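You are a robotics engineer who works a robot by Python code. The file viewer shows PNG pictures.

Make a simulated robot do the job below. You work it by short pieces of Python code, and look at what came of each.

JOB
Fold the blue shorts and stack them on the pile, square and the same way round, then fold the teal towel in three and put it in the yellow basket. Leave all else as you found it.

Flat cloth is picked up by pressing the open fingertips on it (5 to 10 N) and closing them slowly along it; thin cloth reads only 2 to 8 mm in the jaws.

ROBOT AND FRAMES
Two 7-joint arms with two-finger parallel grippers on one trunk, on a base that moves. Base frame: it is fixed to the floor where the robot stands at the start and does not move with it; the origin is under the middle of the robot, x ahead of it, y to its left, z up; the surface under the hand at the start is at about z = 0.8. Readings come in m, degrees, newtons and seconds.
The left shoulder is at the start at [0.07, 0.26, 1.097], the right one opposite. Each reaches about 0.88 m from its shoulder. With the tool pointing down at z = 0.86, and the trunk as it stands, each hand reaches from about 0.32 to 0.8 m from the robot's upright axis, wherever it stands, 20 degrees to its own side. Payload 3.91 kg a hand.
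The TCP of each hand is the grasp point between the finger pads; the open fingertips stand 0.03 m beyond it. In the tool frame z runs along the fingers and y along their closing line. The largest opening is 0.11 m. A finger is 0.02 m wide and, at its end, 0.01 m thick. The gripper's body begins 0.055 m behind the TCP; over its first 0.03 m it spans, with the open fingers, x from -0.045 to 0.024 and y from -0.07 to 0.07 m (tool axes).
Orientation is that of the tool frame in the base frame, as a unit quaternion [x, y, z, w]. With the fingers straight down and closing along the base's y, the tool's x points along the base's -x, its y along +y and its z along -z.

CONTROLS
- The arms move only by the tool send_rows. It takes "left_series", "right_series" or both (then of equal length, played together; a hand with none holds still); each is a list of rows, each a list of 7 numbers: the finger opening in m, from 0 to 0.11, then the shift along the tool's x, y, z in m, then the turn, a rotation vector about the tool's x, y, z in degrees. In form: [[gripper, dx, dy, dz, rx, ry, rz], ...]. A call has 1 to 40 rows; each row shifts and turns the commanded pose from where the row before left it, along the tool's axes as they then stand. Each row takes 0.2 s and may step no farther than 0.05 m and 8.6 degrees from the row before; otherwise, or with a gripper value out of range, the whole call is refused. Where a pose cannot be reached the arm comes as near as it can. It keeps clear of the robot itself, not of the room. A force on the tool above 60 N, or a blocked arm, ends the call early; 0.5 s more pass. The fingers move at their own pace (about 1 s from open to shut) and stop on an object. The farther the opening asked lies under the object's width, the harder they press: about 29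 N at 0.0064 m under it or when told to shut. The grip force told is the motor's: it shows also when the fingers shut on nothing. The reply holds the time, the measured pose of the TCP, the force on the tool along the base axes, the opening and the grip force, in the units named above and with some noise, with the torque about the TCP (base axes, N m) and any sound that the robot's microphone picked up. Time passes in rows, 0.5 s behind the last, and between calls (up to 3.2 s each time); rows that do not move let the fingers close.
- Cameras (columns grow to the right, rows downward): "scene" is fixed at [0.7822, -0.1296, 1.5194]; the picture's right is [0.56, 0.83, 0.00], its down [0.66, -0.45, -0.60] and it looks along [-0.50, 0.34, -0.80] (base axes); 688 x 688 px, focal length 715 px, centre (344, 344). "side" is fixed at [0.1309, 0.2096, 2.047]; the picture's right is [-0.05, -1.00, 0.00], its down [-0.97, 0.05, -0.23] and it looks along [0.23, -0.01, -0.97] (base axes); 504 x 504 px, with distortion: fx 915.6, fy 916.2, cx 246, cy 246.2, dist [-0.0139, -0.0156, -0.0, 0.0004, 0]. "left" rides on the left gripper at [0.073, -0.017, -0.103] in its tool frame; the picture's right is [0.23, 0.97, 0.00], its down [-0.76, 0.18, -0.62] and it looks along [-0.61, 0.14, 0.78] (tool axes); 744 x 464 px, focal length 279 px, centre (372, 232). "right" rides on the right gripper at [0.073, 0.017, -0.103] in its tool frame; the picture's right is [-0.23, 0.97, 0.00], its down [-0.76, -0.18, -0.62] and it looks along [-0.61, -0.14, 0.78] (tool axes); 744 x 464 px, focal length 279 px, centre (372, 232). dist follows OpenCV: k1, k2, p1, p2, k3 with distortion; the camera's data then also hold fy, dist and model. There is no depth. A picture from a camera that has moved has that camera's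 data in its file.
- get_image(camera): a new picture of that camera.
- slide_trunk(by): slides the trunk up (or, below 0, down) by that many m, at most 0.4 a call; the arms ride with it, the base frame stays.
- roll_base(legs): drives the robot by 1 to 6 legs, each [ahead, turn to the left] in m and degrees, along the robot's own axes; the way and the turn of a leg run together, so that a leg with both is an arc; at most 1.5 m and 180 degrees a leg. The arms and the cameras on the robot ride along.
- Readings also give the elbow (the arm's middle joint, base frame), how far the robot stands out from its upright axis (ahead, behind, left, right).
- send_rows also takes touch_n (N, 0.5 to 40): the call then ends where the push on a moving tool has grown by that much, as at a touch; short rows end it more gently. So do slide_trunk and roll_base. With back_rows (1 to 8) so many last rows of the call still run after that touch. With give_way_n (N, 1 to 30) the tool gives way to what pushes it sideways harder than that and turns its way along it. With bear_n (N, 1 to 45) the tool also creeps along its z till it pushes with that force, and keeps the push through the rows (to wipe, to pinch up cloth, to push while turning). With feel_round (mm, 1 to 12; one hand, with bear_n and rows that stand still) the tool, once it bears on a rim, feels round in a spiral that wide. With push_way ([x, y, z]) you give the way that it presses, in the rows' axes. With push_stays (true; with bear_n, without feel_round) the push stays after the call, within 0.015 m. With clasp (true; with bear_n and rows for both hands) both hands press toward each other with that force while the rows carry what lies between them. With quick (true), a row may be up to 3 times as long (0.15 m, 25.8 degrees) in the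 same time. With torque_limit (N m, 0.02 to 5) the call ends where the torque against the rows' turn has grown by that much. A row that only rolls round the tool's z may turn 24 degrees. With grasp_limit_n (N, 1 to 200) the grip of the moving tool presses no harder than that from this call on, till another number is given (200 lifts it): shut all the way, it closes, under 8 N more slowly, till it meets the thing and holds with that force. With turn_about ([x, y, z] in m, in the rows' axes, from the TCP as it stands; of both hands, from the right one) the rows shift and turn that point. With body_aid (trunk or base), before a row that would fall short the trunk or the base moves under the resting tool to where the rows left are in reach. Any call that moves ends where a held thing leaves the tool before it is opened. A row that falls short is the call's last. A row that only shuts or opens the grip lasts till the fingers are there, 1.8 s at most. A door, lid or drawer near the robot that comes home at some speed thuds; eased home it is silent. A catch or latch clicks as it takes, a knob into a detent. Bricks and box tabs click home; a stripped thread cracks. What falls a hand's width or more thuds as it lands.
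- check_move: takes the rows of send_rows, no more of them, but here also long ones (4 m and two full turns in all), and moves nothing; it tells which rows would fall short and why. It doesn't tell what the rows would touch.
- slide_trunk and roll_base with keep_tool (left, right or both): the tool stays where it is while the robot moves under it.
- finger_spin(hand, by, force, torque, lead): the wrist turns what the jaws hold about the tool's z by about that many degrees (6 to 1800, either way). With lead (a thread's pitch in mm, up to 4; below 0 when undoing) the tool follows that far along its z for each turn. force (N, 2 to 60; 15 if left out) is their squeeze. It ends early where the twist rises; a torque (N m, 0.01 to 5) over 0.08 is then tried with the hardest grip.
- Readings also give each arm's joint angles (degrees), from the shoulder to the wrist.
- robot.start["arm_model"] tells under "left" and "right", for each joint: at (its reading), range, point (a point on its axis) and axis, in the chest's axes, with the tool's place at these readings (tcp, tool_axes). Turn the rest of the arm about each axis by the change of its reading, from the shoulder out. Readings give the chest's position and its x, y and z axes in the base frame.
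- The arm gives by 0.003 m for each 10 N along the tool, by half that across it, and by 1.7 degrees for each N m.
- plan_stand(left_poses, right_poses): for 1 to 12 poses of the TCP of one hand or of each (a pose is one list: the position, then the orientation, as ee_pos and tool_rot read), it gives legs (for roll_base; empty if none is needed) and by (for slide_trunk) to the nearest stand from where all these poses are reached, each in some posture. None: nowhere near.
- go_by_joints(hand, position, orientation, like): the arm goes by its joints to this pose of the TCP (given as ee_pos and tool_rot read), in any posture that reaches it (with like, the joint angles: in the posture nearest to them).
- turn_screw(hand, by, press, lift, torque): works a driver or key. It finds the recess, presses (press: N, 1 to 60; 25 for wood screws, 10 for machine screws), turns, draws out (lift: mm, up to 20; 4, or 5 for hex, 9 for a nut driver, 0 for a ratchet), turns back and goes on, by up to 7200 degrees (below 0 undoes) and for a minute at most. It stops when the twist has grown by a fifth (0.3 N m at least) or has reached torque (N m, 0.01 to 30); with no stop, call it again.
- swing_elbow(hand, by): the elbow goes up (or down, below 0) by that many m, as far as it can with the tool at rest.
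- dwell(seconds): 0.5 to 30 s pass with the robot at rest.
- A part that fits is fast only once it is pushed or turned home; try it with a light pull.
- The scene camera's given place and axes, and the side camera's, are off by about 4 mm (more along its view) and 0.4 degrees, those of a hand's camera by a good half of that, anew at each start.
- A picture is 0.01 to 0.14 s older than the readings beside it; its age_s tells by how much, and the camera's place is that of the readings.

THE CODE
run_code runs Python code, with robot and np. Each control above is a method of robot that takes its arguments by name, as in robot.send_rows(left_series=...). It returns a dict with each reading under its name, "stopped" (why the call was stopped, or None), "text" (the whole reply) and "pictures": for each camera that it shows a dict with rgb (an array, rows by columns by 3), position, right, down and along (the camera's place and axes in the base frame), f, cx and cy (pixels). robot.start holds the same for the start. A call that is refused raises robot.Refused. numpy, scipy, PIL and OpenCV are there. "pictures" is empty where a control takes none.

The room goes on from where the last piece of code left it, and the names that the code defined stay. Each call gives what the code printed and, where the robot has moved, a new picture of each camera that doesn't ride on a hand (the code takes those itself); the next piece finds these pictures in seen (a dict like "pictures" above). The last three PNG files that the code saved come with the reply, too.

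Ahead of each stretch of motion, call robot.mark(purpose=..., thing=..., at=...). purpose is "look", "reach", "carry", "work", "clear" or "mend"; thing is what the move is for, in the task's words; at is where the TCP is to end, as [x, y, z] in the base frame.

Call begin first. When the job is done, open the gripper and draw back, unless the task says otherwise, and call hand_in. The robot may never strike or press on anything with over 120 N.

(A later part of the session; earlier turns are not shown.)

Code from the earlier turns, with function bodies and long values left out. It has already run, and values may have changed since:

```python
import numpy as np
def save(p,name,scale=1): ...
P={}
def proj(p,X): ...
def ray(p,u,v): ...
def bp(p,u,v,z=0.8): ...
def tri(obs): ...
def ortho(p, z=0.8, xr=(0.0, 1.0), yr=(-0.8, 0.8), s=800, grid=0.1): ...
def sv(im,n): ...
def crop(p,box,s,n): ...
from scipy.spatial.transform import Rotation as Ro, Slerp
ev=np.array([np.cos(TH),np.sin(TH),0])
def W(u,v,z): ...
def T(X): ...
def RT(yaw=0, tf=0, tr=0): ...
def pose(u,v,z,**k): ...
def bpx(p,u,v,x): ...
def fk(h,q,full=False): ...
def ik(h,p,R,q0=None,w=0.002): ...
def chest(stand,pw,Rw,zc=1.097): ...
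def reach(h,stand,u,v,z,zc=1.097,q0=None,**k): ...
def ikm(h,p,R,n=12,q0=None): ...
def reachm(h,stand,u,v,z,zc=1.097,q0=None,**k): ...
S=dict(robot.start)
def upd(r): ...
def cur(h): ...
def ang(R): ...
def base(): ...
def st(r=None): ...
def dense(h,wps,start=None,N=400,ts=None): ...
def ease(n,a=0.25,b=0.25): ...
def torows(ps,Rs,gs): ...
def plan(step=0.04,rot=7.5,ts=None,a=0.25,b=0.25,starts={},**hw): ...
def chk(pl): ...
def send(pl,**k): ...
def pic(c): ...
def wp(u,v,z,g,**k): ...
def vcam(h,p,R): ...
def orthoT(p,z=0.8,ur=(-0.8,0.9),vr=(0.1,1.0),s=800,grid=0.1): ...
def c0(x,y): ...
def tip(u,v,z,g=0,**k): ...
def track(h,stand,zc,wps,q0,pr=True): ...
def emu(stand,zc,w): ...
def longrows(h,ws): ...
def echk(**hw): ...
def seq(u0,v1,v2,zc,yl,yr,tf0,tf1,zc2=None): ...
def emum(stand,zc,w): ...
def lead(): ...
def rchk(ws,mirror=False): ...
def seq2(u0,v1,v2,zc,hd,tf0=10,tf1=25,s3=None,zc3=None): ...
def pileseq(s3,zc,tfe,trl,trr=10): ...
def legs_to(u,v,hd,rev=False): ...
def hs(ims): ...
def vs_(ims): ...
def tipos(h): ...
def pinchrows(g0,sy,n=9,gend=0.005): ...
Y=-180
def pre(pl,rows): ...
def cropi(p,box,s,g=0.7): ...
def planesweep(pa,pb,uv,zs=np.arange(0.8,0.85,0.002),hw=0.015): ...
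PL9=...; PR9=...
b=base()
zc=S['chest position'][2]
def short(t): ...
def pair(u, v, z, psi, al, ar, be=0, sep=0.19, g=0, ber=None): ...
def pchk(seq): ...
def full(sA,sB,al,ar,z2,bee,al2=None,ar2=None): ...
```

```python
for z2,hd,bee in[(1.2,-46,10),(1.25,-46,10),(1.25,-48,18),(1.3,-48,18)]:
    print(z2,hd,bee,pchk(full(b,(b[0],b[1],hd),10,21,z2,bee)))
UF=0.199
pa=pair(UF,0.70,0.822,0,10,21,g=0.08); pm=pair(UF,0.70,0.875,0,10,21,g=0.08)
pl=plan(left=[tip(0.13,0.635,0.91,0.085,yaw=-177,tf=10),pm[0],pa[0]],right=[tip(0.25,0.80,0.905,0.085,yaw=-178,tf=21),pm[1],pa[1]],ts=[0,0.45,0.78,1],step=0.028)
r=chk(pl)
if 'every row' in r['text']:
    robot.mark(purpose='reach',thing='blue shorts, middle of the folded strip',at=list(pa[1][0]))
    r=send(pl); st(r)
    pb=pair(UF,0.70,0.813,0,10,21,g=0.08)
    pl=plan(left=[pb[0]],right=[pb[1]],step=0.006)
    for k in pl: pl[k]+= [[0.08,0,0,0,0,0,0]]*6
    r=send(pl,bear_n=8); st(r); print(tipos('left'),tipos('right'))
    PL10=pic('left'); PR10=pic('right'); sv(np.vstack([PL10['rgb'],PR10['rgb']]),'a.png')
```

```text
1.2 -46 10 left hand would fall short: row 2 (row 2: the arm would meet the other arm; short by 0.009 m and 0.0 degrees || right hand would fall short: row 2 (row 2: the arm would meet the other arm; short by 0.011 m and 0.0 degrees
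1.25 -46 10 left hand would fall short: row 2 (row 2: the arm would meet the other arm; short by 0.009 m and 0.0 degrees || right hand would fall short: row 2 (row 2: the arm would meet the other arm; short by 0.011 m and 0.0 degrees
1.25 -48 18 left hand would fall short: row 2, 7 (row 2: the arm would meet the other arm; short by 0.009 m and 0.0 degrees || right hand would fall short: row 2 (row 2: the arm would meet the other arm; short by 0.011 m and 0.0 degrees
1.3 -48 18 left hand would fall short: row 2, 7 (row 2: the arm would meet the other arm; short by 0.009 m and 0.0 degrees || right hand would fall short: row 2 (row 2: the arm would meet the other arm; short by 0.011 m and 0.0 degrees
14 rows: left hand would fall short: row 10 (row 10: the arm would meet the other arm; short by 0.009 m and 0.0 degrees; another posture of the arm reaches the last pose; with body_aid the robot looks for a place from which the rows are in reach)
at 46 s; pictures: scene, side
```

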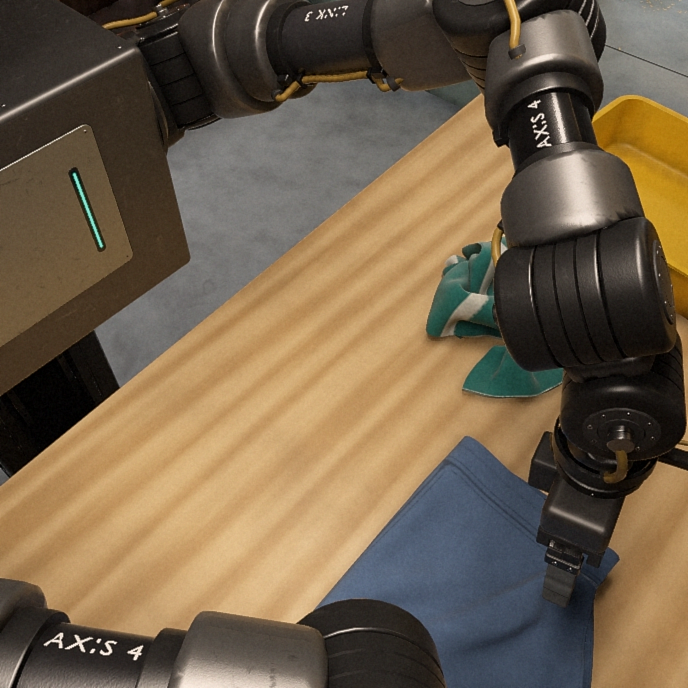

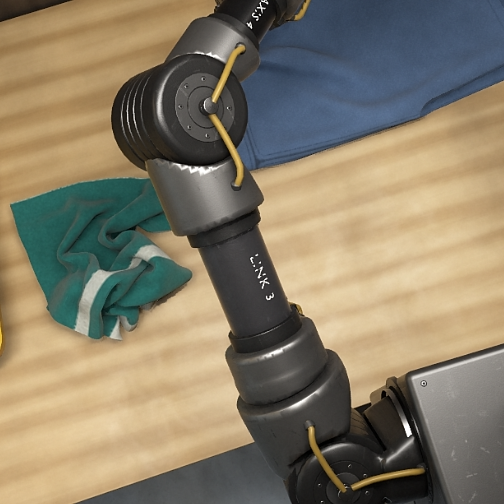

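```python
def full(sA,sB,al,ar,z2,bee,al2=None,ar2=None,sep=0.2):
    al2=al if al2 is None else al2; ar2=ar if ar2 is None else ar2
    k=dict(sep=sep)
    return [(sA,zc,pair(0.199,0.70,0.88,0,al,ar,**k)),(sA,zc,pair(0.199,0.70,0.805,0,al,ar,**k)),(sA,zc,pair(0.2,0.69,0.98,-8,al,ar,**k)),(sA,z2,pair(0.22,0.66,1.09,-35,al,ar,**k)),
      (sB,z2,pair(0.645,0.49,1.09,-90,al2,ar2,5,**k)),(sB,z2,pair(0.645,0.37,0.96,-90,al2,ar2,bee*0.7,**k)),(sB,z2,pair(0.645,0.25,0.845,-90,al2,ar2,bee,**k))]
for al,ar in[(14,20),(18,20),(18,18)]:
  for z2,hd,al2 in[(1.2,-48,al),(1.25,-48,al),(1.25,-48,8)]:
    print(al,ar,z2,hd,al2,pchk(full(b,(b[0],b[1],hd),al,ar,z2,10,al2,ar-4)))
```

```text
14 20 1.2 -48 14 left hand would fall short: row 2, 3 (row 2: the arm would meet the other arm; short by 0.011 m and 0.0 degrees || right hand would fall short: row 1, 2 (row 1: the arm would meet the other arm; short by 0.012 m and 0.0 degrees
14 20 1.25 -48 14 left hand would fall short: row 2, 3 (row 2: the arm would meet the other arm; short by 0.011 m and 0.0 degrees || right hand would fall short: row 1, 2 (row 1: the arm would meet the other arm; short by 0.012 m and 0.0 degrees
14 20 1.25 -48 8 left hand would fall short: row 2, 3 (row 2: the arm would meet the other arm; short by 0.011 m and 0.0 degrees || right hand would fall short: row 1, 2 (row 1: the arm would meet the other arm; short by 0.012 m and 0.0 degrees
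18 20 1.2 -48 18 right hand would fall short: row 1, 2 (row 1: the arm would meet the other arm; short by 0.005 m and 0.0 degrees
18 20 1.25 -48 18 right hand would fall short: row 1, 2 (row 1: the arm would meet the other arm; short by 0.005 m and 0.0 degrees
18 20 1.25 -48 8 right hand would fall short: row 1, 2 (row 1: the arm would meet the other arm; short by 0.005 m and 0.0 degrees
18 18 1.2 -48 18 left hand would fall short: row 1, 3 (row 1: the arm would meet the other arm; short by 0.012 m and 1.0 degrees
18 18 1.25 -48 18 left hand would fall short: row 1, 3 (row 1: the arm would meet the other arm; short by 0.012 m and 1.0 degrees
18 18 1.25 -48 8 left hand would fall short: row 1, 3 (row 1: the arm would meet the other arm; short by 0.012 m and 1.0 degrees
at 46 s; pictures: scene, side
```

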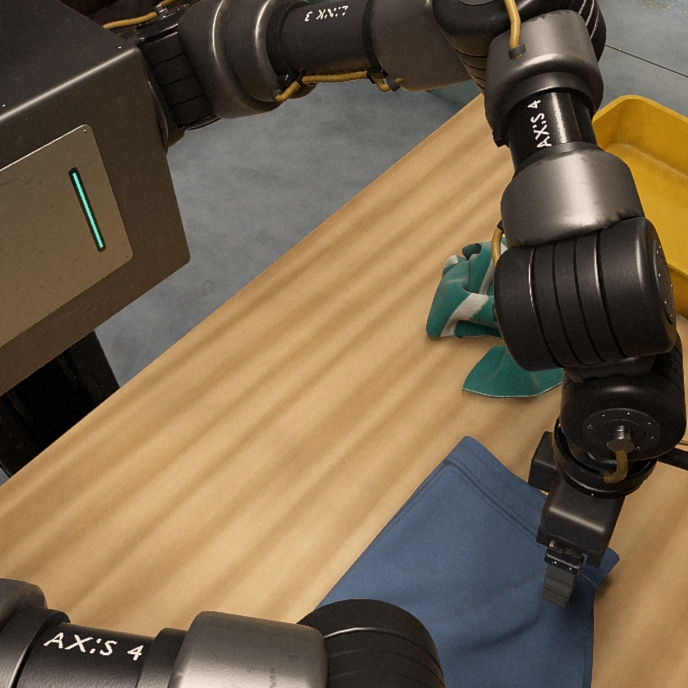

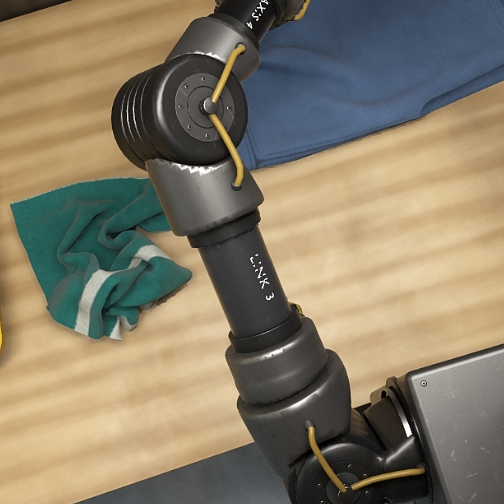

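```python
for h0 in[8,12]:
  for al,ar in[(10,12),(14,14)]:
    for z2,hd in[(1.2,-48),(1.25,-48)]:
        sq=full((b[0],b[1],h0),(b[0],b[1],hd),al,ar,z2,10,al-3,ar,sep=0.195)
        sq[3]=(sq[3][0],z2,pair(0.16,0.66,1.09,-25,al,ar,sep=0.195))
        print(h0,al,ar,z2,hd,pchk(sq))
```

```text
8 10 12 1.2 -48 every row is in reach
8 10 12 1.25 -48 every row is in reach
8 14 14 1.2 -48 every row is in reach
8 14 14 1.25 -48 every row is in reach
12 10 12 1.2 -48 every row is in reach
12 10 12 1.25 -48 every row is in reach
12 14 14 1.2 -48 every row is in reach
12 14 14 1.25 -48 every row is in reach
at 46 s; pictures: scene, side
```

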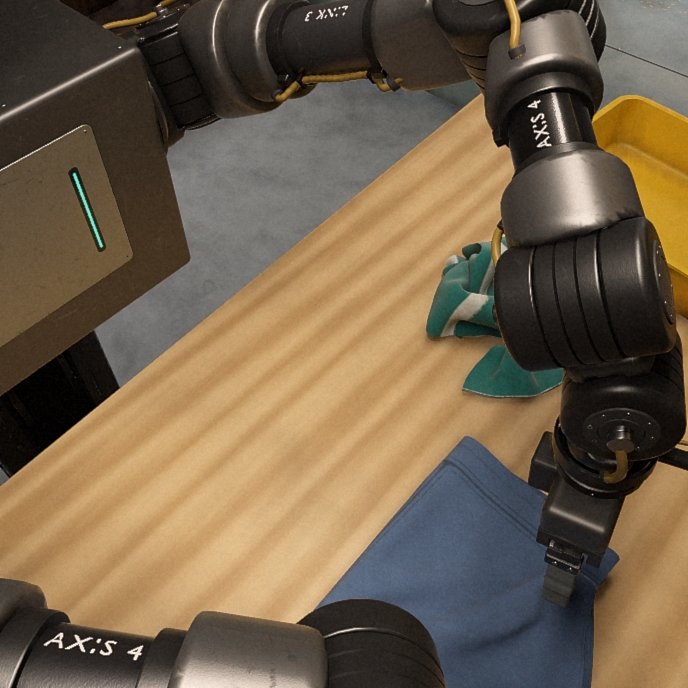

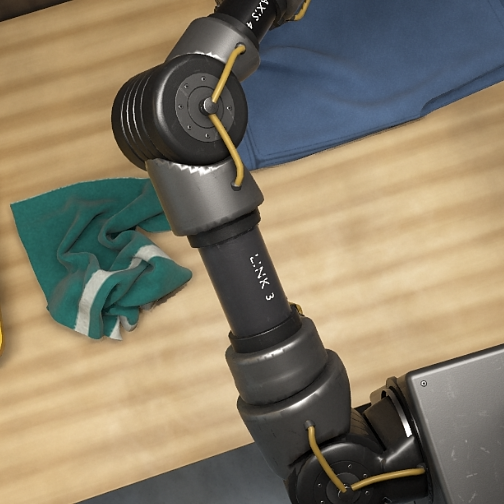

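```python
SEP=0.195; VM=0.70; AL,AR=11,13
pa=pair(UF,VM,0.826,0,AL,AR,g=0.08,sep=SEP); pm=pair(UF,VM,0.875,0,AL,AR,g=0.08,sep=SEP)
robot.mark(purpose='reach',thing='blue shorts, middle of the folded strip',at=list(pa[1][0]))
r=upd(robot.roll_base(legs=[[0,11]])); st(r)
PL10=pic('left'); PR10=pic('right')
pl=plan(left=[tip(0.08,0.62,0.915,0.085,yaw=-172,tf=10),pm[0],pa[0]],right=[tip(0.19,0.803,0.905,0.085,yaw=-173,tf=16),pm[1],pa[1]],ts=[0,0.48,0.82,1],step=0.035)
r=chk(pl)
if 'every row' in r['text']:
    r=send(pl); st(r)
    PL11=pic('left'); PR11=pic('right'); sv(np.vstack([PL11['rgb'],PR11['rgb']]),'a.png')
    sv(hs([orthoT(PL11,z=0.812,ur=(0.05,0.35),vr=(0.5,0.9),s=1800,grid=0.05),orthoT(PR11,z=0.812,ur=(0.05,0.35),vr=(0.5,0.9),s=1800,grid=0.05)]),'b.png')
```

```text
stopped: None
left [-0.0881  0.6774  0.9594] {'tf': 7.9, 'tr': -1.4, 'yaw': -159.0} w 0.091 gf 0.0 F [0.3, 0.2, 0.2] q [117.0, 12.6, -120.0, 75.8, -69.7, 24.1, -15.0]
right [0.1715 0.8126 0.9582] {'tf': 19.6, 'tr': -3.5, 'yaw': -164.0} w 0.0893 gf 0.0 F [0.3, 0.3, 0.0] q [110.0, -0.5, -120.7, 48.6, -65.5, 20.3, -43.5]
base [0.1716 0.0726 8.5   ] chest z 1.0968 t 47.4
17 rows: every row is in reach
stopped: None
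left [0.2    0.5973 0.8551] {'tf': 11.0, 'tr': -0.4, 'yaw': -179.8} w 0.0811 gf 0.1 F [0.0, 0.1, 0.1] q [107.7, -17.5, -113.5, 78.0, -64.9, 11.3, -1.3]
right [0.1998 0.7909 0.8548] {'tf': 13.0, 'tr': 0.1, 'yaw': 179.9} w 0.0804 gf 0.0 F [0.1, 0.0, 0.0] q [100.4, 2.0, -118.3, 50.4, -67.5, 14.5, -29.7]
base [0.1716 0.0726 8.5   ] chest z 1.0973 t 51.4
at 51 s; pictures: scene, side, a.png, b.png
```

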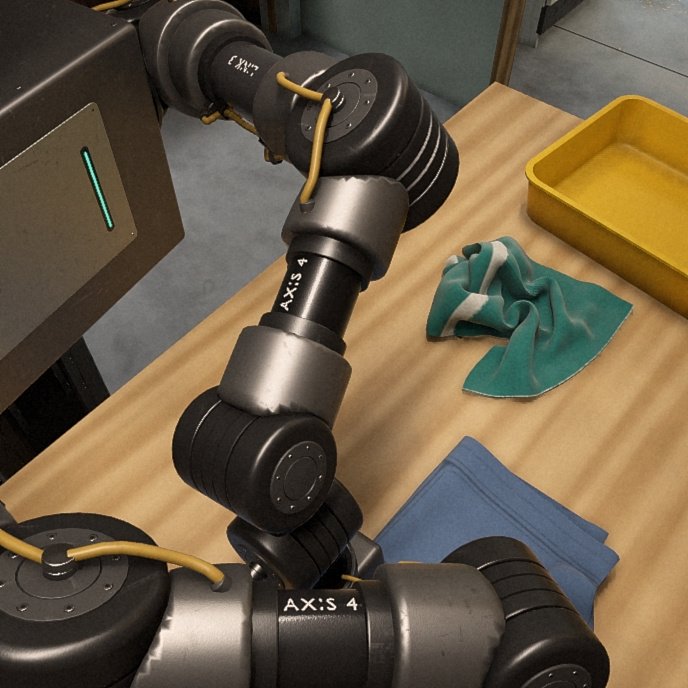

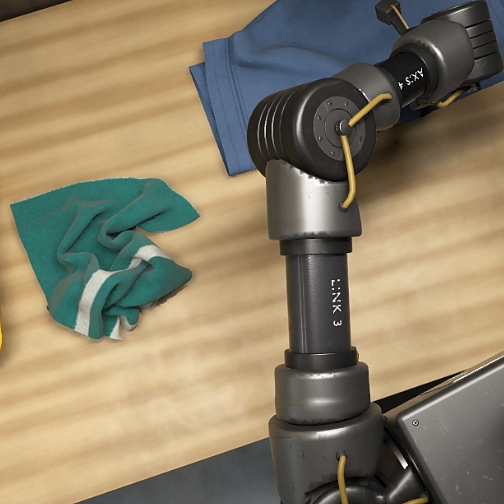

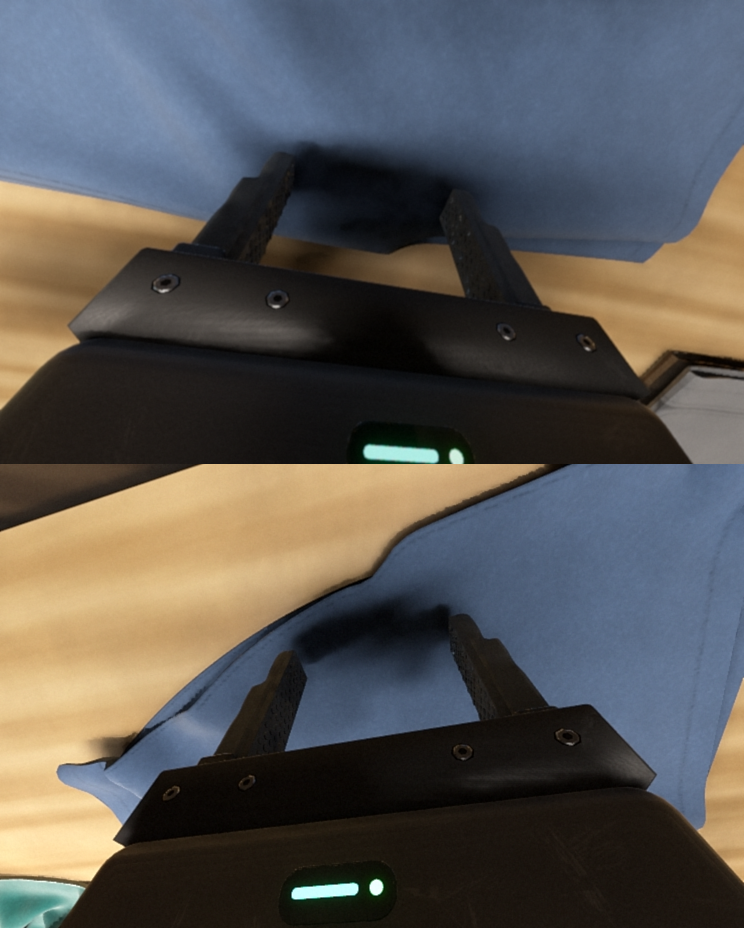

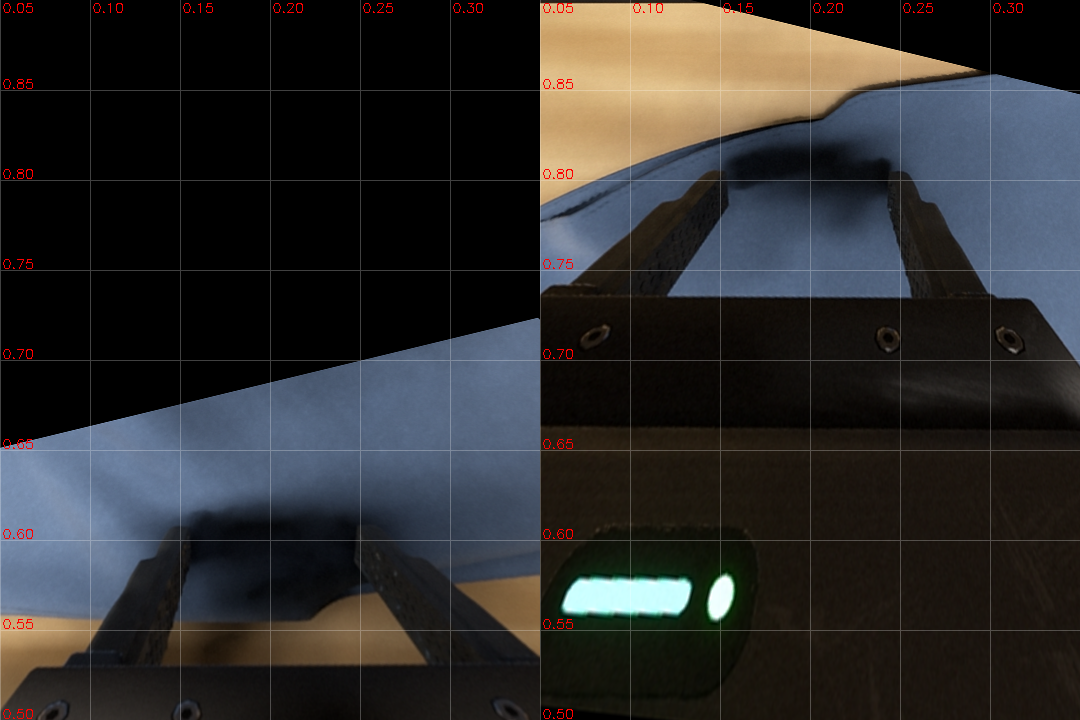

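```python
pb=pair(UF,VM,0.813,0,AL,AR,g=0.08,sep=SEP)
pl=plan(left=[pb[0]],right=[pb[1]],step=0.007)
for k in pl: pl[k]+= [[0.08,0,0,0,0,0,0]]*6
robot.mark(purpose='work',thing='blue shorts, pinch the middle of the strip',at=list(W(UF,0.792,0.836)))
r=send(pl,bear_n=8); st(r); print(tipos('left'),tipos('right'))
if min(S['left_ft_force'][2],S['right_ft_force'][2])>4.5:
    rows=pinchrows(0.08,0,n=12,gend=0.008)
    r=send(dict(left_series=rows,right_series=rows),bear_n=8); st(r); print(tipos('left'),tipos('right'))
PL12=pic('left'); PR12=pic('right'); sv(vs_([cropi(PL12,(0,0,744,330),1.6),cropi(PR12,(0,0,744,330),1.6)]),'a.png')
```

```text
stopped: None
left [0.1989 0.5978 0.8345] {'tf': 11.3, 'tr': 0.3, 'yaw': 179.9} w 0.0792 gf 0.1 F [-0.5, -0.5, 9.5] q [105.2, -17.2, -114.8, 77.8, -63.3, 9.0, -1.9]
right [0.1988 0.7924 0.8355] {'tf': 13.1, 'tr': 0.1, 'yaw': 179.8} w 0.0804 gf 0.1 F [0.1, -1.7, 7.0] q [98.2, 1.3, -119.0, 48.4, -66.0, 13.9, -30.2]
base [0.1716 0.0726 8.5   ] chest z 1.0973 t 53.1
[0.19903486 0.60367072 0.80508341] [0.19887595 0.79915529 0.80628026]
stopped: None
left [0.1994 0.5981 0.8349] {'tf': 11.5, 'tr': 0.3, 'yaw': -180.0} w 0.0108 gf 26.9 F [1.8, -1.4, 8.0] q [105.2, -17.3, -114.6, 77.8, -63.4, 8.8, -1.8]
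right [0.1984 0.7916 0.8362] {'tf': 13.2, 'tr': -0.5, 'yaw': 180.0} w 0.0108 gf 27.4 F [-1.8, -1.2, 8.7] q [98.3, 1.9, -118.4, 49.2, -65.8, 13.5, -30.2]
base [0.1716 0.0726 8.5   ] chest z 1.0973 t 59.1
[0.19953853 0.60406282 0.80550677] [0.1981581  0.79847694 0.8069902 ]
at 59 s; pictures: scene, side, a.png
```

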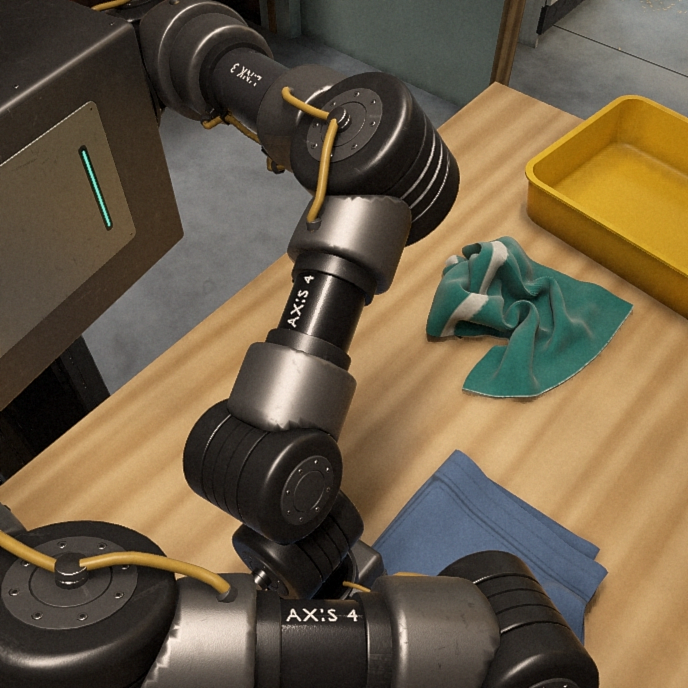

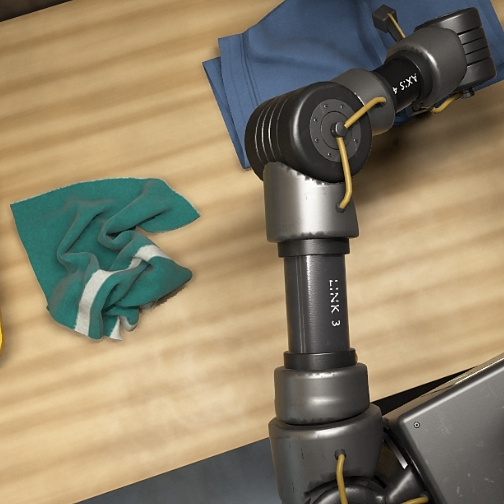

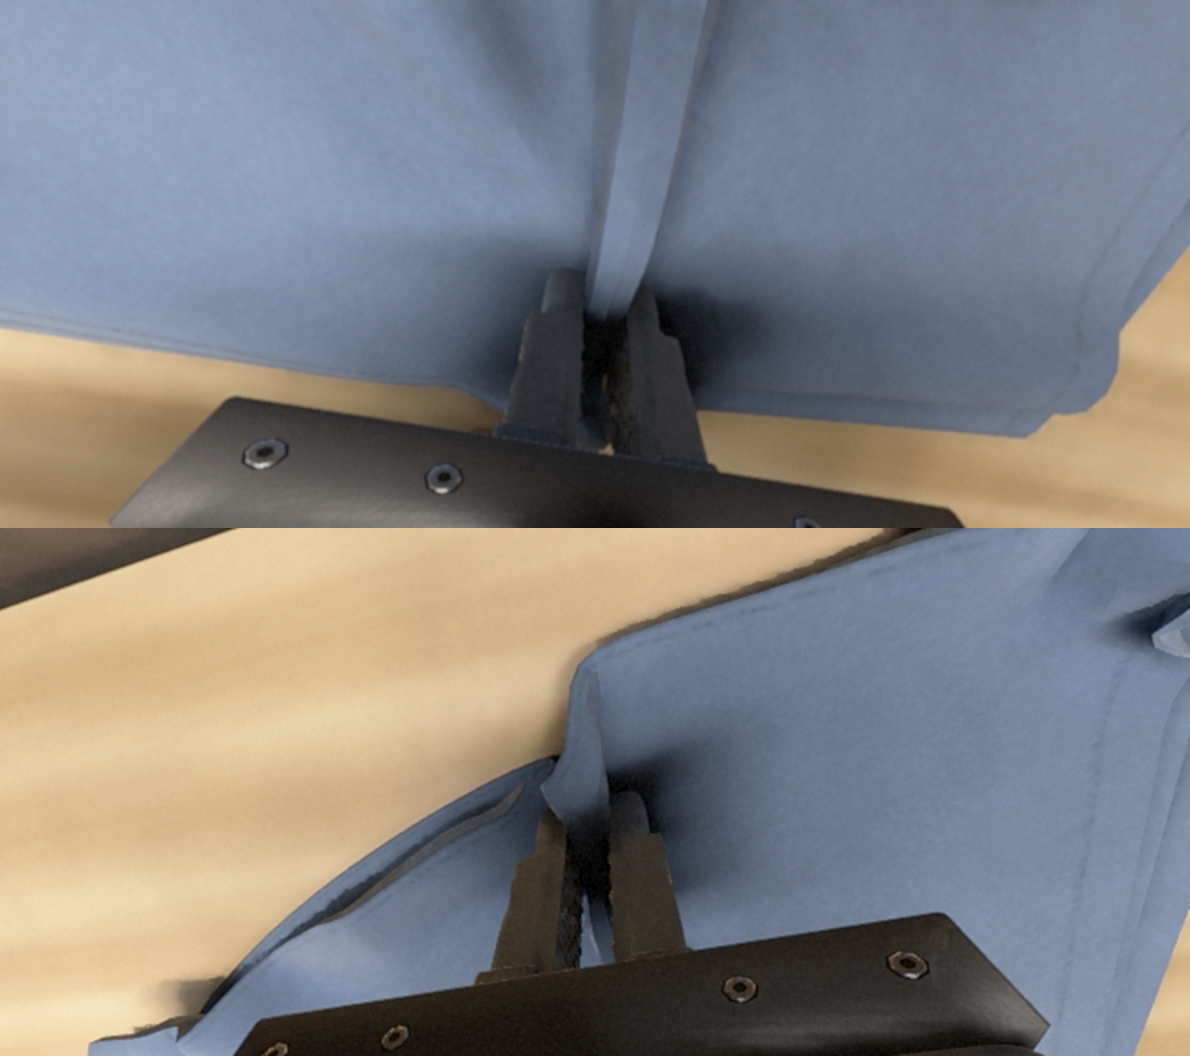

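```python
print('hem inner now',np.round(T(bp(PL12,1025/1.6,437/1.6,0.802)),3),'before',np.round(T(bp(PL11,643,262,0.802)),3))
print('waist now',np.round(T(bp(seen['side'],203,62,0.805)),3),'before',np.round(T(bp(P['side'],189,65,0.805)),3))
def pplan(ps,**k): return plan(left=[p[0] for p in ps],right=[p[1] for p in ps],**k)
ps=[pair(UF,VM,0.87,0,AL,AR,sep=SEP),pair(UF-0.005,VM-0.01,0.985,-3,AL,AR,sep=SEP)]
pl=pplan(ps,step=0.02); r=chk(pl)
if 'every row' in r['text']:
    robot.mark(purpose='work',thing='blue shorts, lift at the middle to fold across',at=list(ps[-1][1][0]))
    r=send(pl); st(r)
    PL13=pic('left'); PR13=pic('right'); sv(vs_([cropi(PL13,(0,0,744,330),1.6),cropi(PR13,(0,0,744,330),1.6)]),'a.png')
```

```text
hem inner now [0.394 0.581 0.802] before [0.415 0.582 0.802]
waist now [-0.042  0.746  0.805] before [-0.063  0.748  0.805]
12 rows: every row is in reach
stopped: None
left [0.1883 0.5894 1.01  ] {'tf': 10.5, 'tr': 0.3, 'yaw': 176.8} w 0.0101 gf 24.8 F [1.1, 0.3, -1.1] q [125.6, -13.6, -107.8, 79.1, -68.8, 28.4, -6.6]
right [0.1978 0.7829 1.0092] {'tf': 12.6, 'tr': 1.1, 'yaw': 176.9} w 0.0089 gf 20.5 F [-0.7, 0.0, -1.2] q [116.3, -3.2, -126.4, 45.5, -74.7, 33.7, -30.4]
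base [0.1715 0.0726 8.5   ] chest z 1.0972 t 61.9
at 62 s; pictures: scene, side, a.png
```

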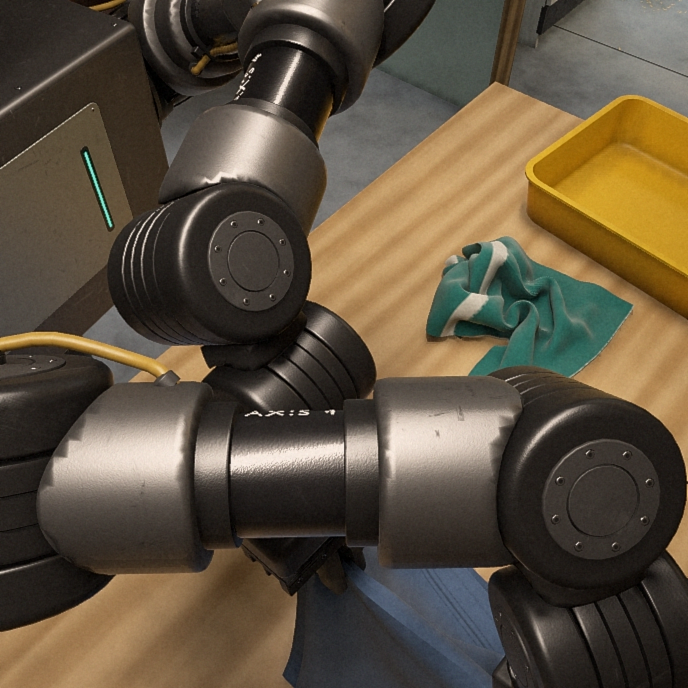

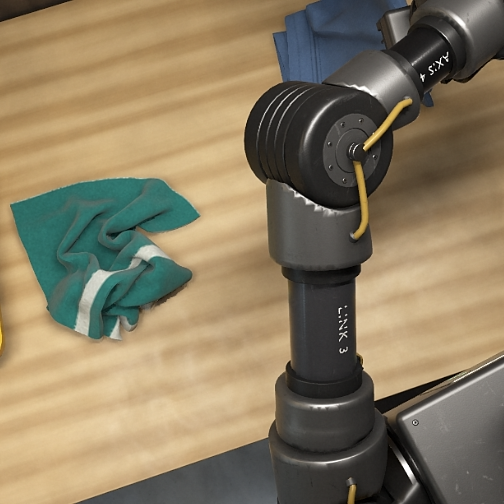

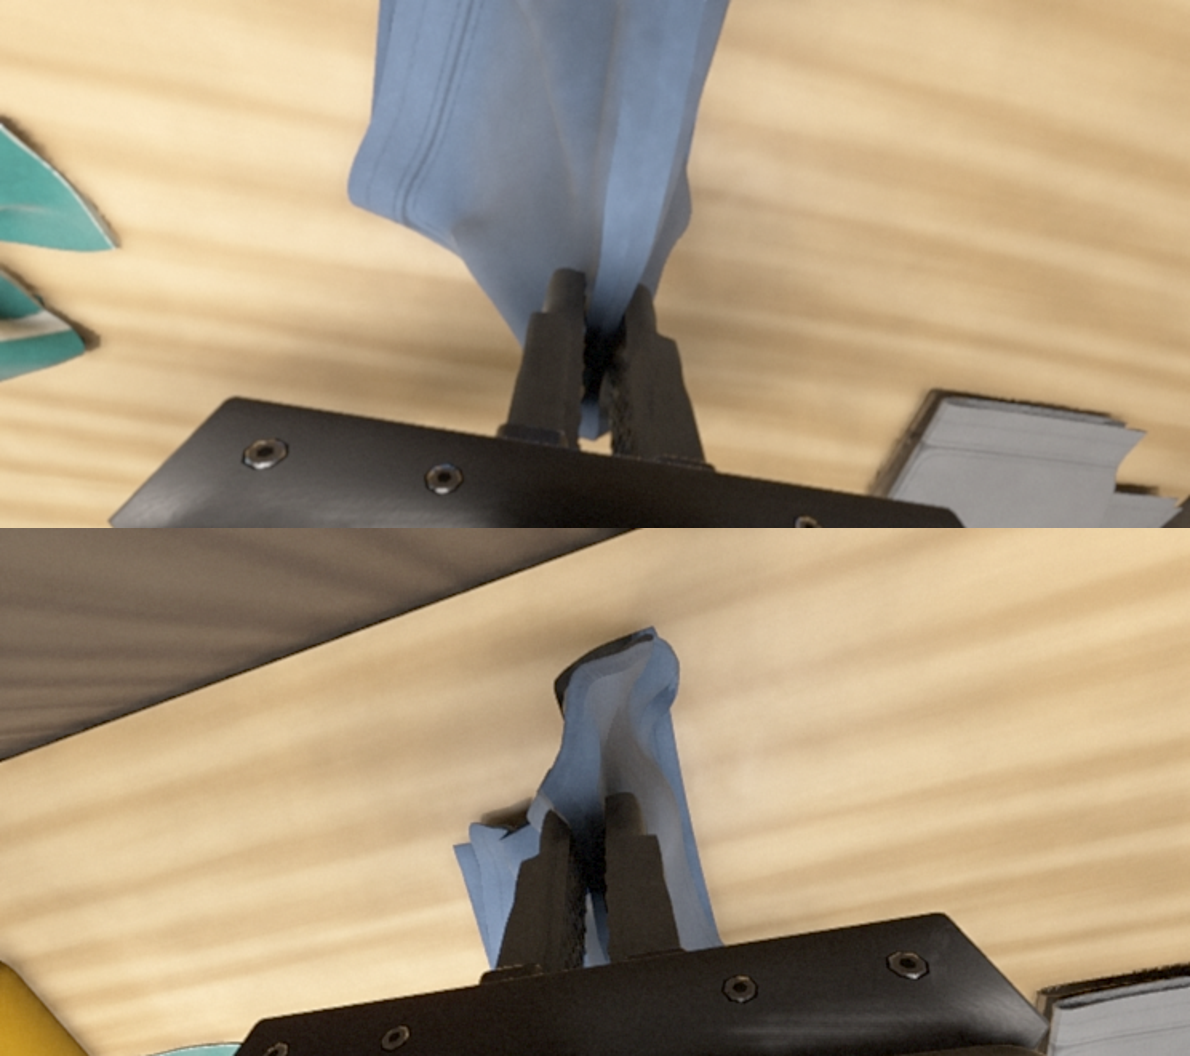

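```python
robot.mark(purpose='carry',thing='blue shorts, to the pile',at=list(W(0.744,0.245,0.875)))
r=upd(robot.slide_trunk(by=0.12)); st(r); print(tipos('left'),tipos('right'))
b=base(); zc=S['chest position'][2]; HD=-48
def back(p,sB):  # pose wanted at stand sB -> pose to take now
    return [emu(sB,zc,x) for x in p]
sB=(b[0],b[1],HD)
p0=back(pair(0.646,0.505,1.10,-89,AL-2,AR,0,sep=SEP),sB)
pl=pplan([p0],step=0.022,rot=4); r=chk(pl)
lay=[(sB,zc,pair(0.646,v,z,-89,AL-2,AR,be,sep=SEP)) for v,z,be in[(0.505,1.10,0),(0.485,1.03,3),(0.44,1.0,5),(0.35,0.93,8),(0.25,0.845,10)]]
print(pchk(lay))
if 'every row' in r['text']:
    r=send(pl); st(r)
    PL14=pic('left'); PR14=pic('right'); sv(vs_([cropi(PL14,(0,0,744,330),1.6),cropi(PR14,(0,0,744,330),1.6)]),'a.png')
```

```text
stopped: None
left [0.1883 0.5906 1.1289] {'tf': 10.4, 'tr': 0.3, 'yaw': 176.8} w 0.0101 gf 24.8 F [0.8, 0.3, -1.2] q [125.6, -13.7, -108.0, 79.1, -68.6, 28.5, -6.6]
right [0.198  0.7836 1.128 ] {'tf': 12.6, 'tr': 1.1, 'yaw': 176.9} w 0.0089 gf 21.8 F [-0.4, -0.1, -1.3] q [116.3, -3.2, -126.7, 45.7, -74.4, 33.8, -30.2]
base [0.1716 0.0726 8.5   ] chest z 1.217 t 64.2
[0.18850736 0.59599156 1.09939453] [0.19864471 0.79019469 1.0987297 ]
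10 rows: right hand would fall short: row 6, 7, 8, 9 (row 6: joint 3 at its end (1 is at the shoulder); short by 0.004 m and 1.0 degrees; no clear posture reaches the last pose from here; it does with the base 0.3 m ahead and 0.0 to the left and the trunk moved by 0.15; it does with the tool turned by [26.0, 14.0, 5.0] degrees about the base axes; with body_aid the robot looks for a place from which the rows are in reach)
right hand would fall short: row 1 (row 1: the arm would meet the other arm; short by 0.042 m and 16.0 degrees
at 65 s; pictures: scene, side
```

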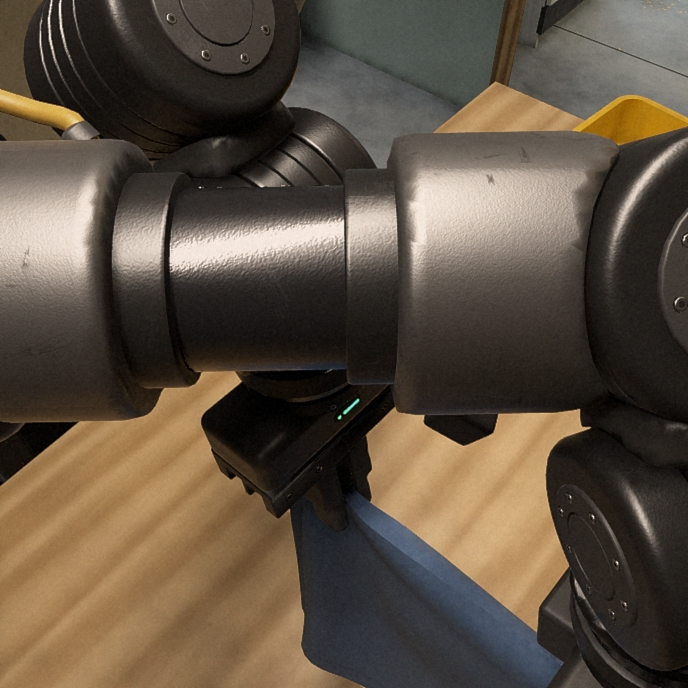

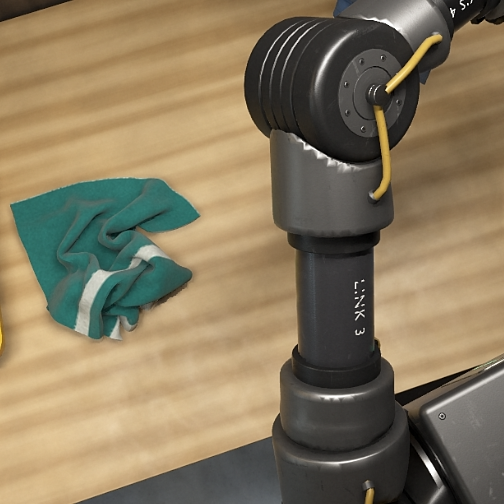

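```python
def layseq(sB,z2,al,ar,be0,bee,v0=0.50):
    ks=[(v0,1.10,be0),(0.485,1.03,be0),(0.44,1.0,(be0+bee)/2),(0.35,0.93,bee),(0.25,0.845,bee)]
    return [(sB,z2,pair(0.646,v,z,-89,al,ar,be,sep=SEP)) for v,z,be in ks]
for hd in[-44,-48,-52]:
  for d in[0,0.05]:
    sB=(b[0]-d*np.sin(np.radians(hd)),b[1]+d*np.cos(np.radians(hd)),hd)
    for be0,bee in[(8,10),(8,16)]:
        print(hd,d,be0,bee,pchk(layseq(sB,zc,AL-3,AR+2,be0,bee)))
```

```text
-44 0 8 10 left hand would fall short: row 5 (row 5: joint 2, 5 at its end ; short by 0.031 m and 0.0 degrees
-44 0 8 16 left hand would fall short: row 5 (row 5: joint 2, 5 at its end ; short by 0.077 m and 0.0 degrees
-44 0.05 8 10 left hand would fall short: row 5 (row 5: joint 2, 5 at its end ; short by 0.057 m and 1.0 degrees
-44 0.05 8 16 left hand would fall short: row 5 (row 5: joint 2, 5 at its end ; short by 0.104 m and 0.0 degrees
-48 0 8 10 every row is in reach
-48 0 8 16 left hand would fall short: row 5 (row 5: joint 2, 5 at its end ; short by 0.045 m and 0.0 degrees
-48 0.05 8 10 left hand would fall short: row 5 (row 5: joint 2, 5 at its end ; short by 0.027 m and 0.0 degrees
-48 0.05 8 16 left hand would fall short: row 5 (row 5: joint 2, 5 at its end ; short by 0.073 m and 0.0 degrees
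-52 0 8 10 every row is in reach
-52 0 8 16 left hand would fall short: row 5 (row 5: joint 2, 5 at its end ; short by 0.012 m and 0.0 degrees
-52 0.05 8 10 every row is in reach
-52 0.05 8 16 left hand would fall short: row 5 (row 5: joint 2, 5 at its end ; short by 0.045 m and 0.0 degrees
at 68 s; pictures: scene, side
```

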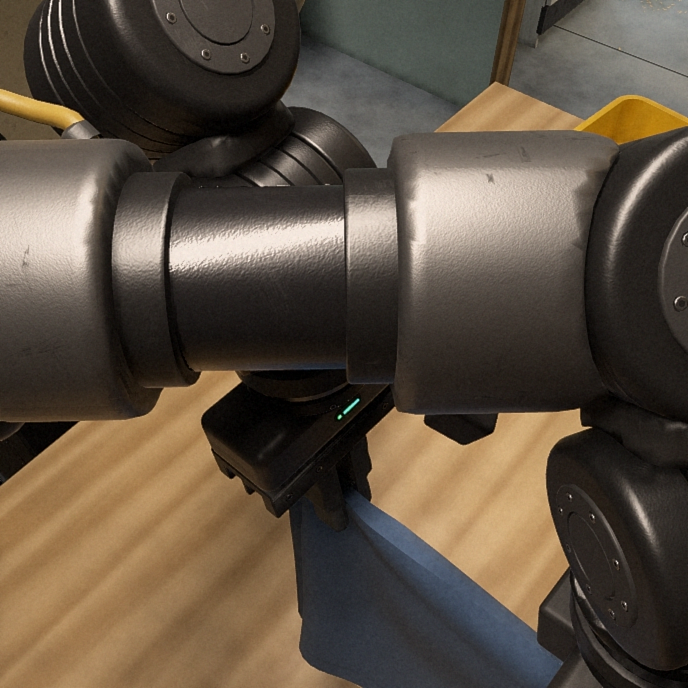

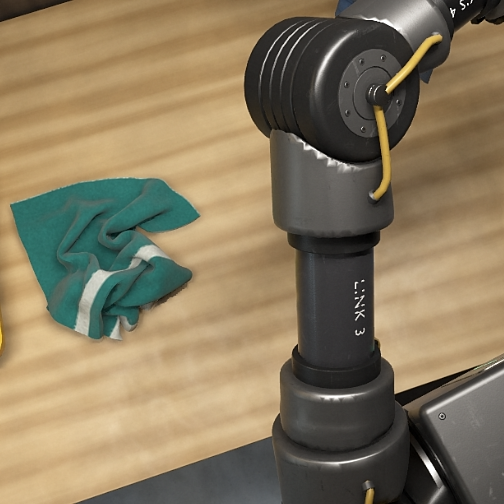

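```python
HD=-52; sB=(b[0],b[1],HD); AL2,AR2=8,15
p0=back(pair(0.646,0.50,1.10,-89,AL2,AR2,8,sep=SEP),sB)
pl=pplan([p0],step=0.025,rot=4); r=chk(pl)
if 'every row' in r['text']:
    r=send(pl); st(r)
    PL14=pic('left'); PR14=pic('right'); SC14=pic('scene'); SD14=pic('side')
    sv(SC14['rgb'],'c.png')
    r=upd(robot.roll_base(legs=[[0,HD-b[2]]])); st(r); print(tipos('left'),tipos('right'))
    PL15=pic('left'); PR15=pic('right'); sv(vs_([cropi(PL15,(0,0,744,400),1.5),cropi(PR15,(0,0,744,400),1.5)]),'a.png')
```

```text
10 rows: every row is in reach
stopped: None
left [-0.012   0.6038  1.1302] {'tf': 10.7, 'tr': -2.9, 'yaw': 150.5} w 0.0101 gf 25.0 F [0.9, 0.0, -1.2] q [129.4, 9.7, -118.8, 97.4, -64.5, 24.6, -41.7]
right [0.0794 0.7714 1.1298] {'tf': 17.1, 'tr': 0.4, 'yaw': 149.7} w 0.0089 gf 21.2 F [-0.7, 0.2, -1.2] q [114.4, -21.9, -142.4, 30.3, -65.3, 48.4, 6.6]
base [0.1716 0.0726 8.5   ] chest z 1.2165 t 70.6
stopped: None
left [0.5498 0.4893 1.1309] {'tf': 7.6, 'tr': 8.2, 'yaw': 88.8} w 0.0101 gf 25.2 F [0.0, -0.6, -1.2] q [129.4, 9.8, -118.8, 97.3, -64.4, 24.7, -42.2]
right [0.7404 0.4894 1.1298] {'tf': 7.9, 'tr': 15.3, 'yaw': 87.9} w 0.0091 gf 21.6 F [0.0, 0.4, -1.0] q [114.4, -21.6, -141.3, 30.6, -65.9, 47.3, 6.6]
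base [  0.1712   0.0708 -52.8   ] chest z 1.2165 t 75.3
[0.55408847 0.49322187 1.10147006] [0.74829542 0.49355052 1.10116569]
at 76 s; pictures: scene, side, c.png, a.png
```

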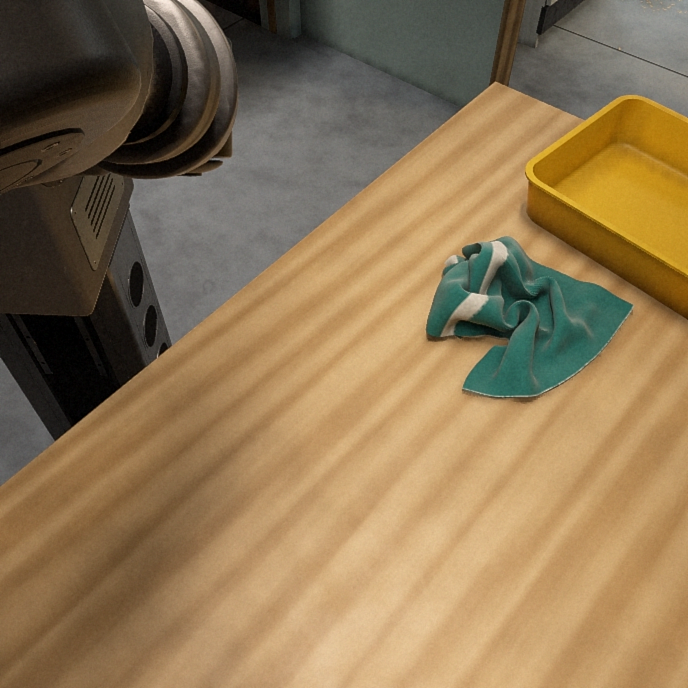

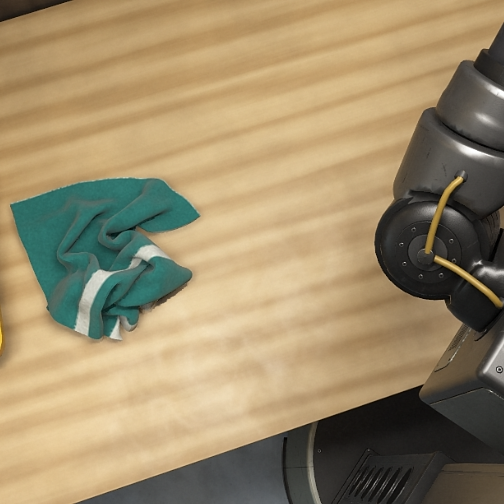

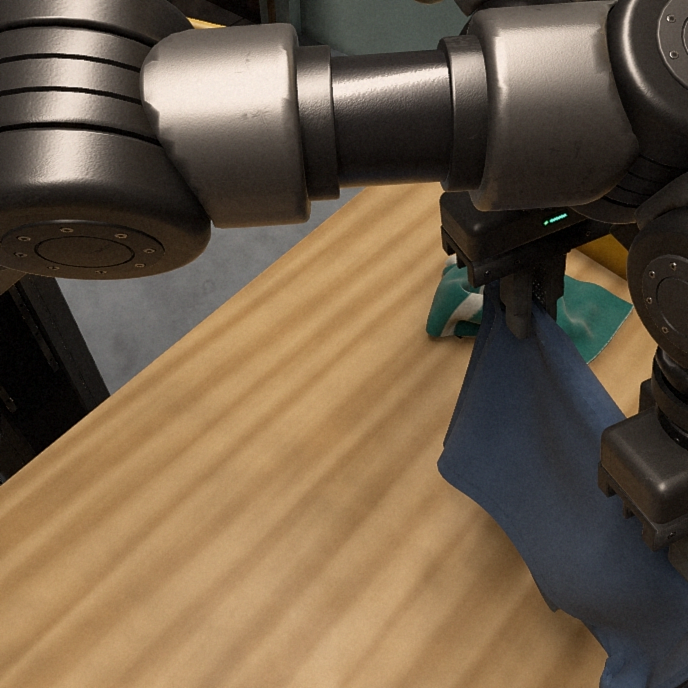

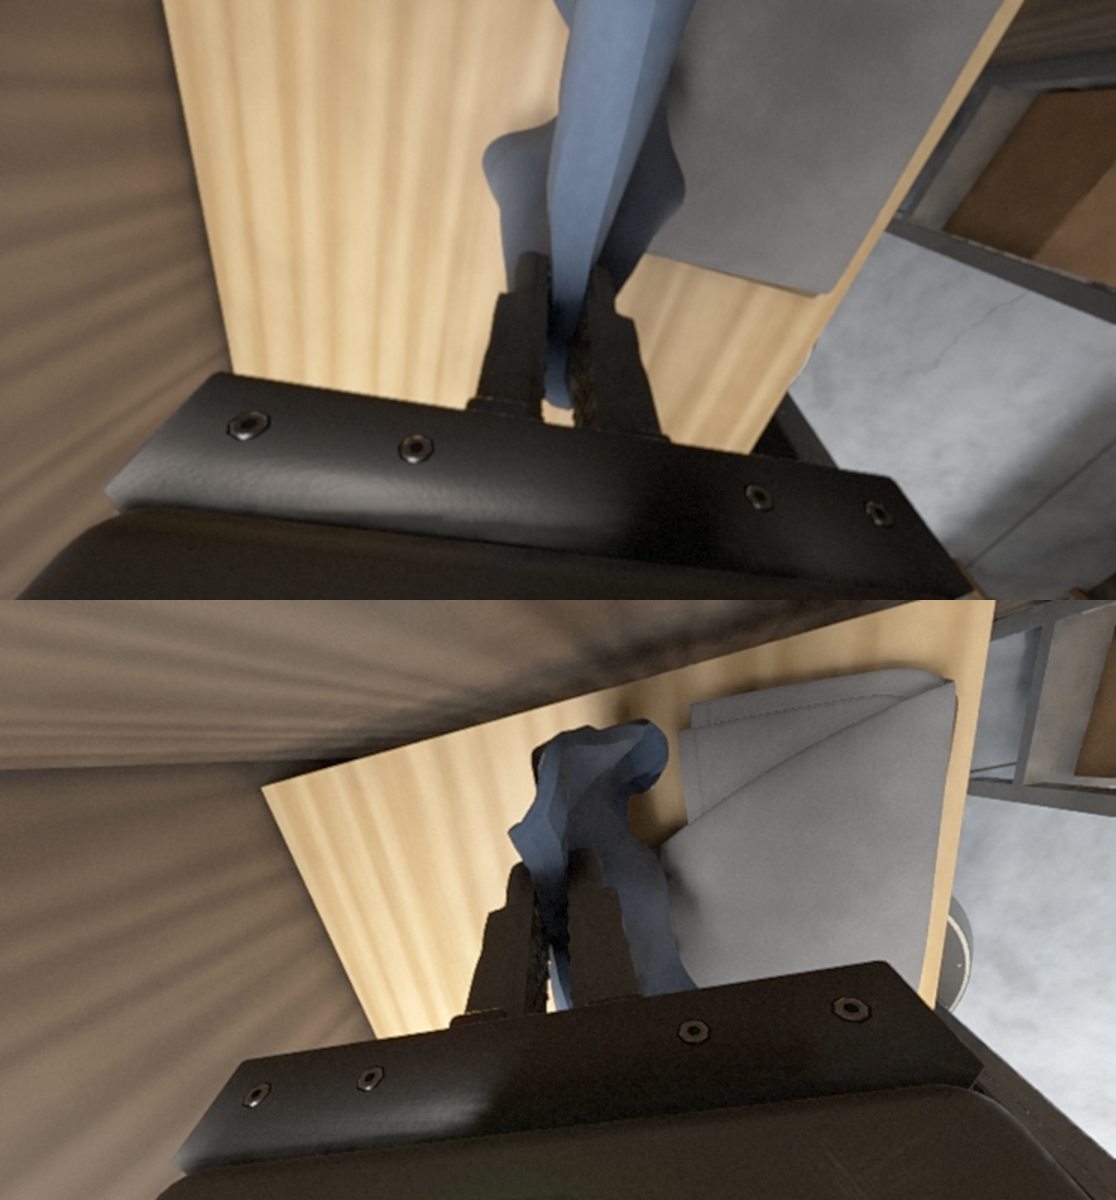

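```python
PL15=pic('left'); PR15=pic('right')
def br(im,g=0.65): return (np.clip((im/255.)**g,0,1)*255).astype(np.uint8)
sv(vs_([hs([br(orthoT(p,z=z,ur=(0.45,0.87),vr=(0.33,0.62),s=1600,grid=0.05)) for p in[PL15,PR15]]) for z in[0.91,0.855]]),'a.png')
sv(cropi(PR15,(310,50,490,290),5,0.6),'b.png')
sv(cropi(SC14,(400,270,688,688),2.6,0.55),'c.png')
```

```text
at 80 s; pictures: a.png, b.png, c.png
```

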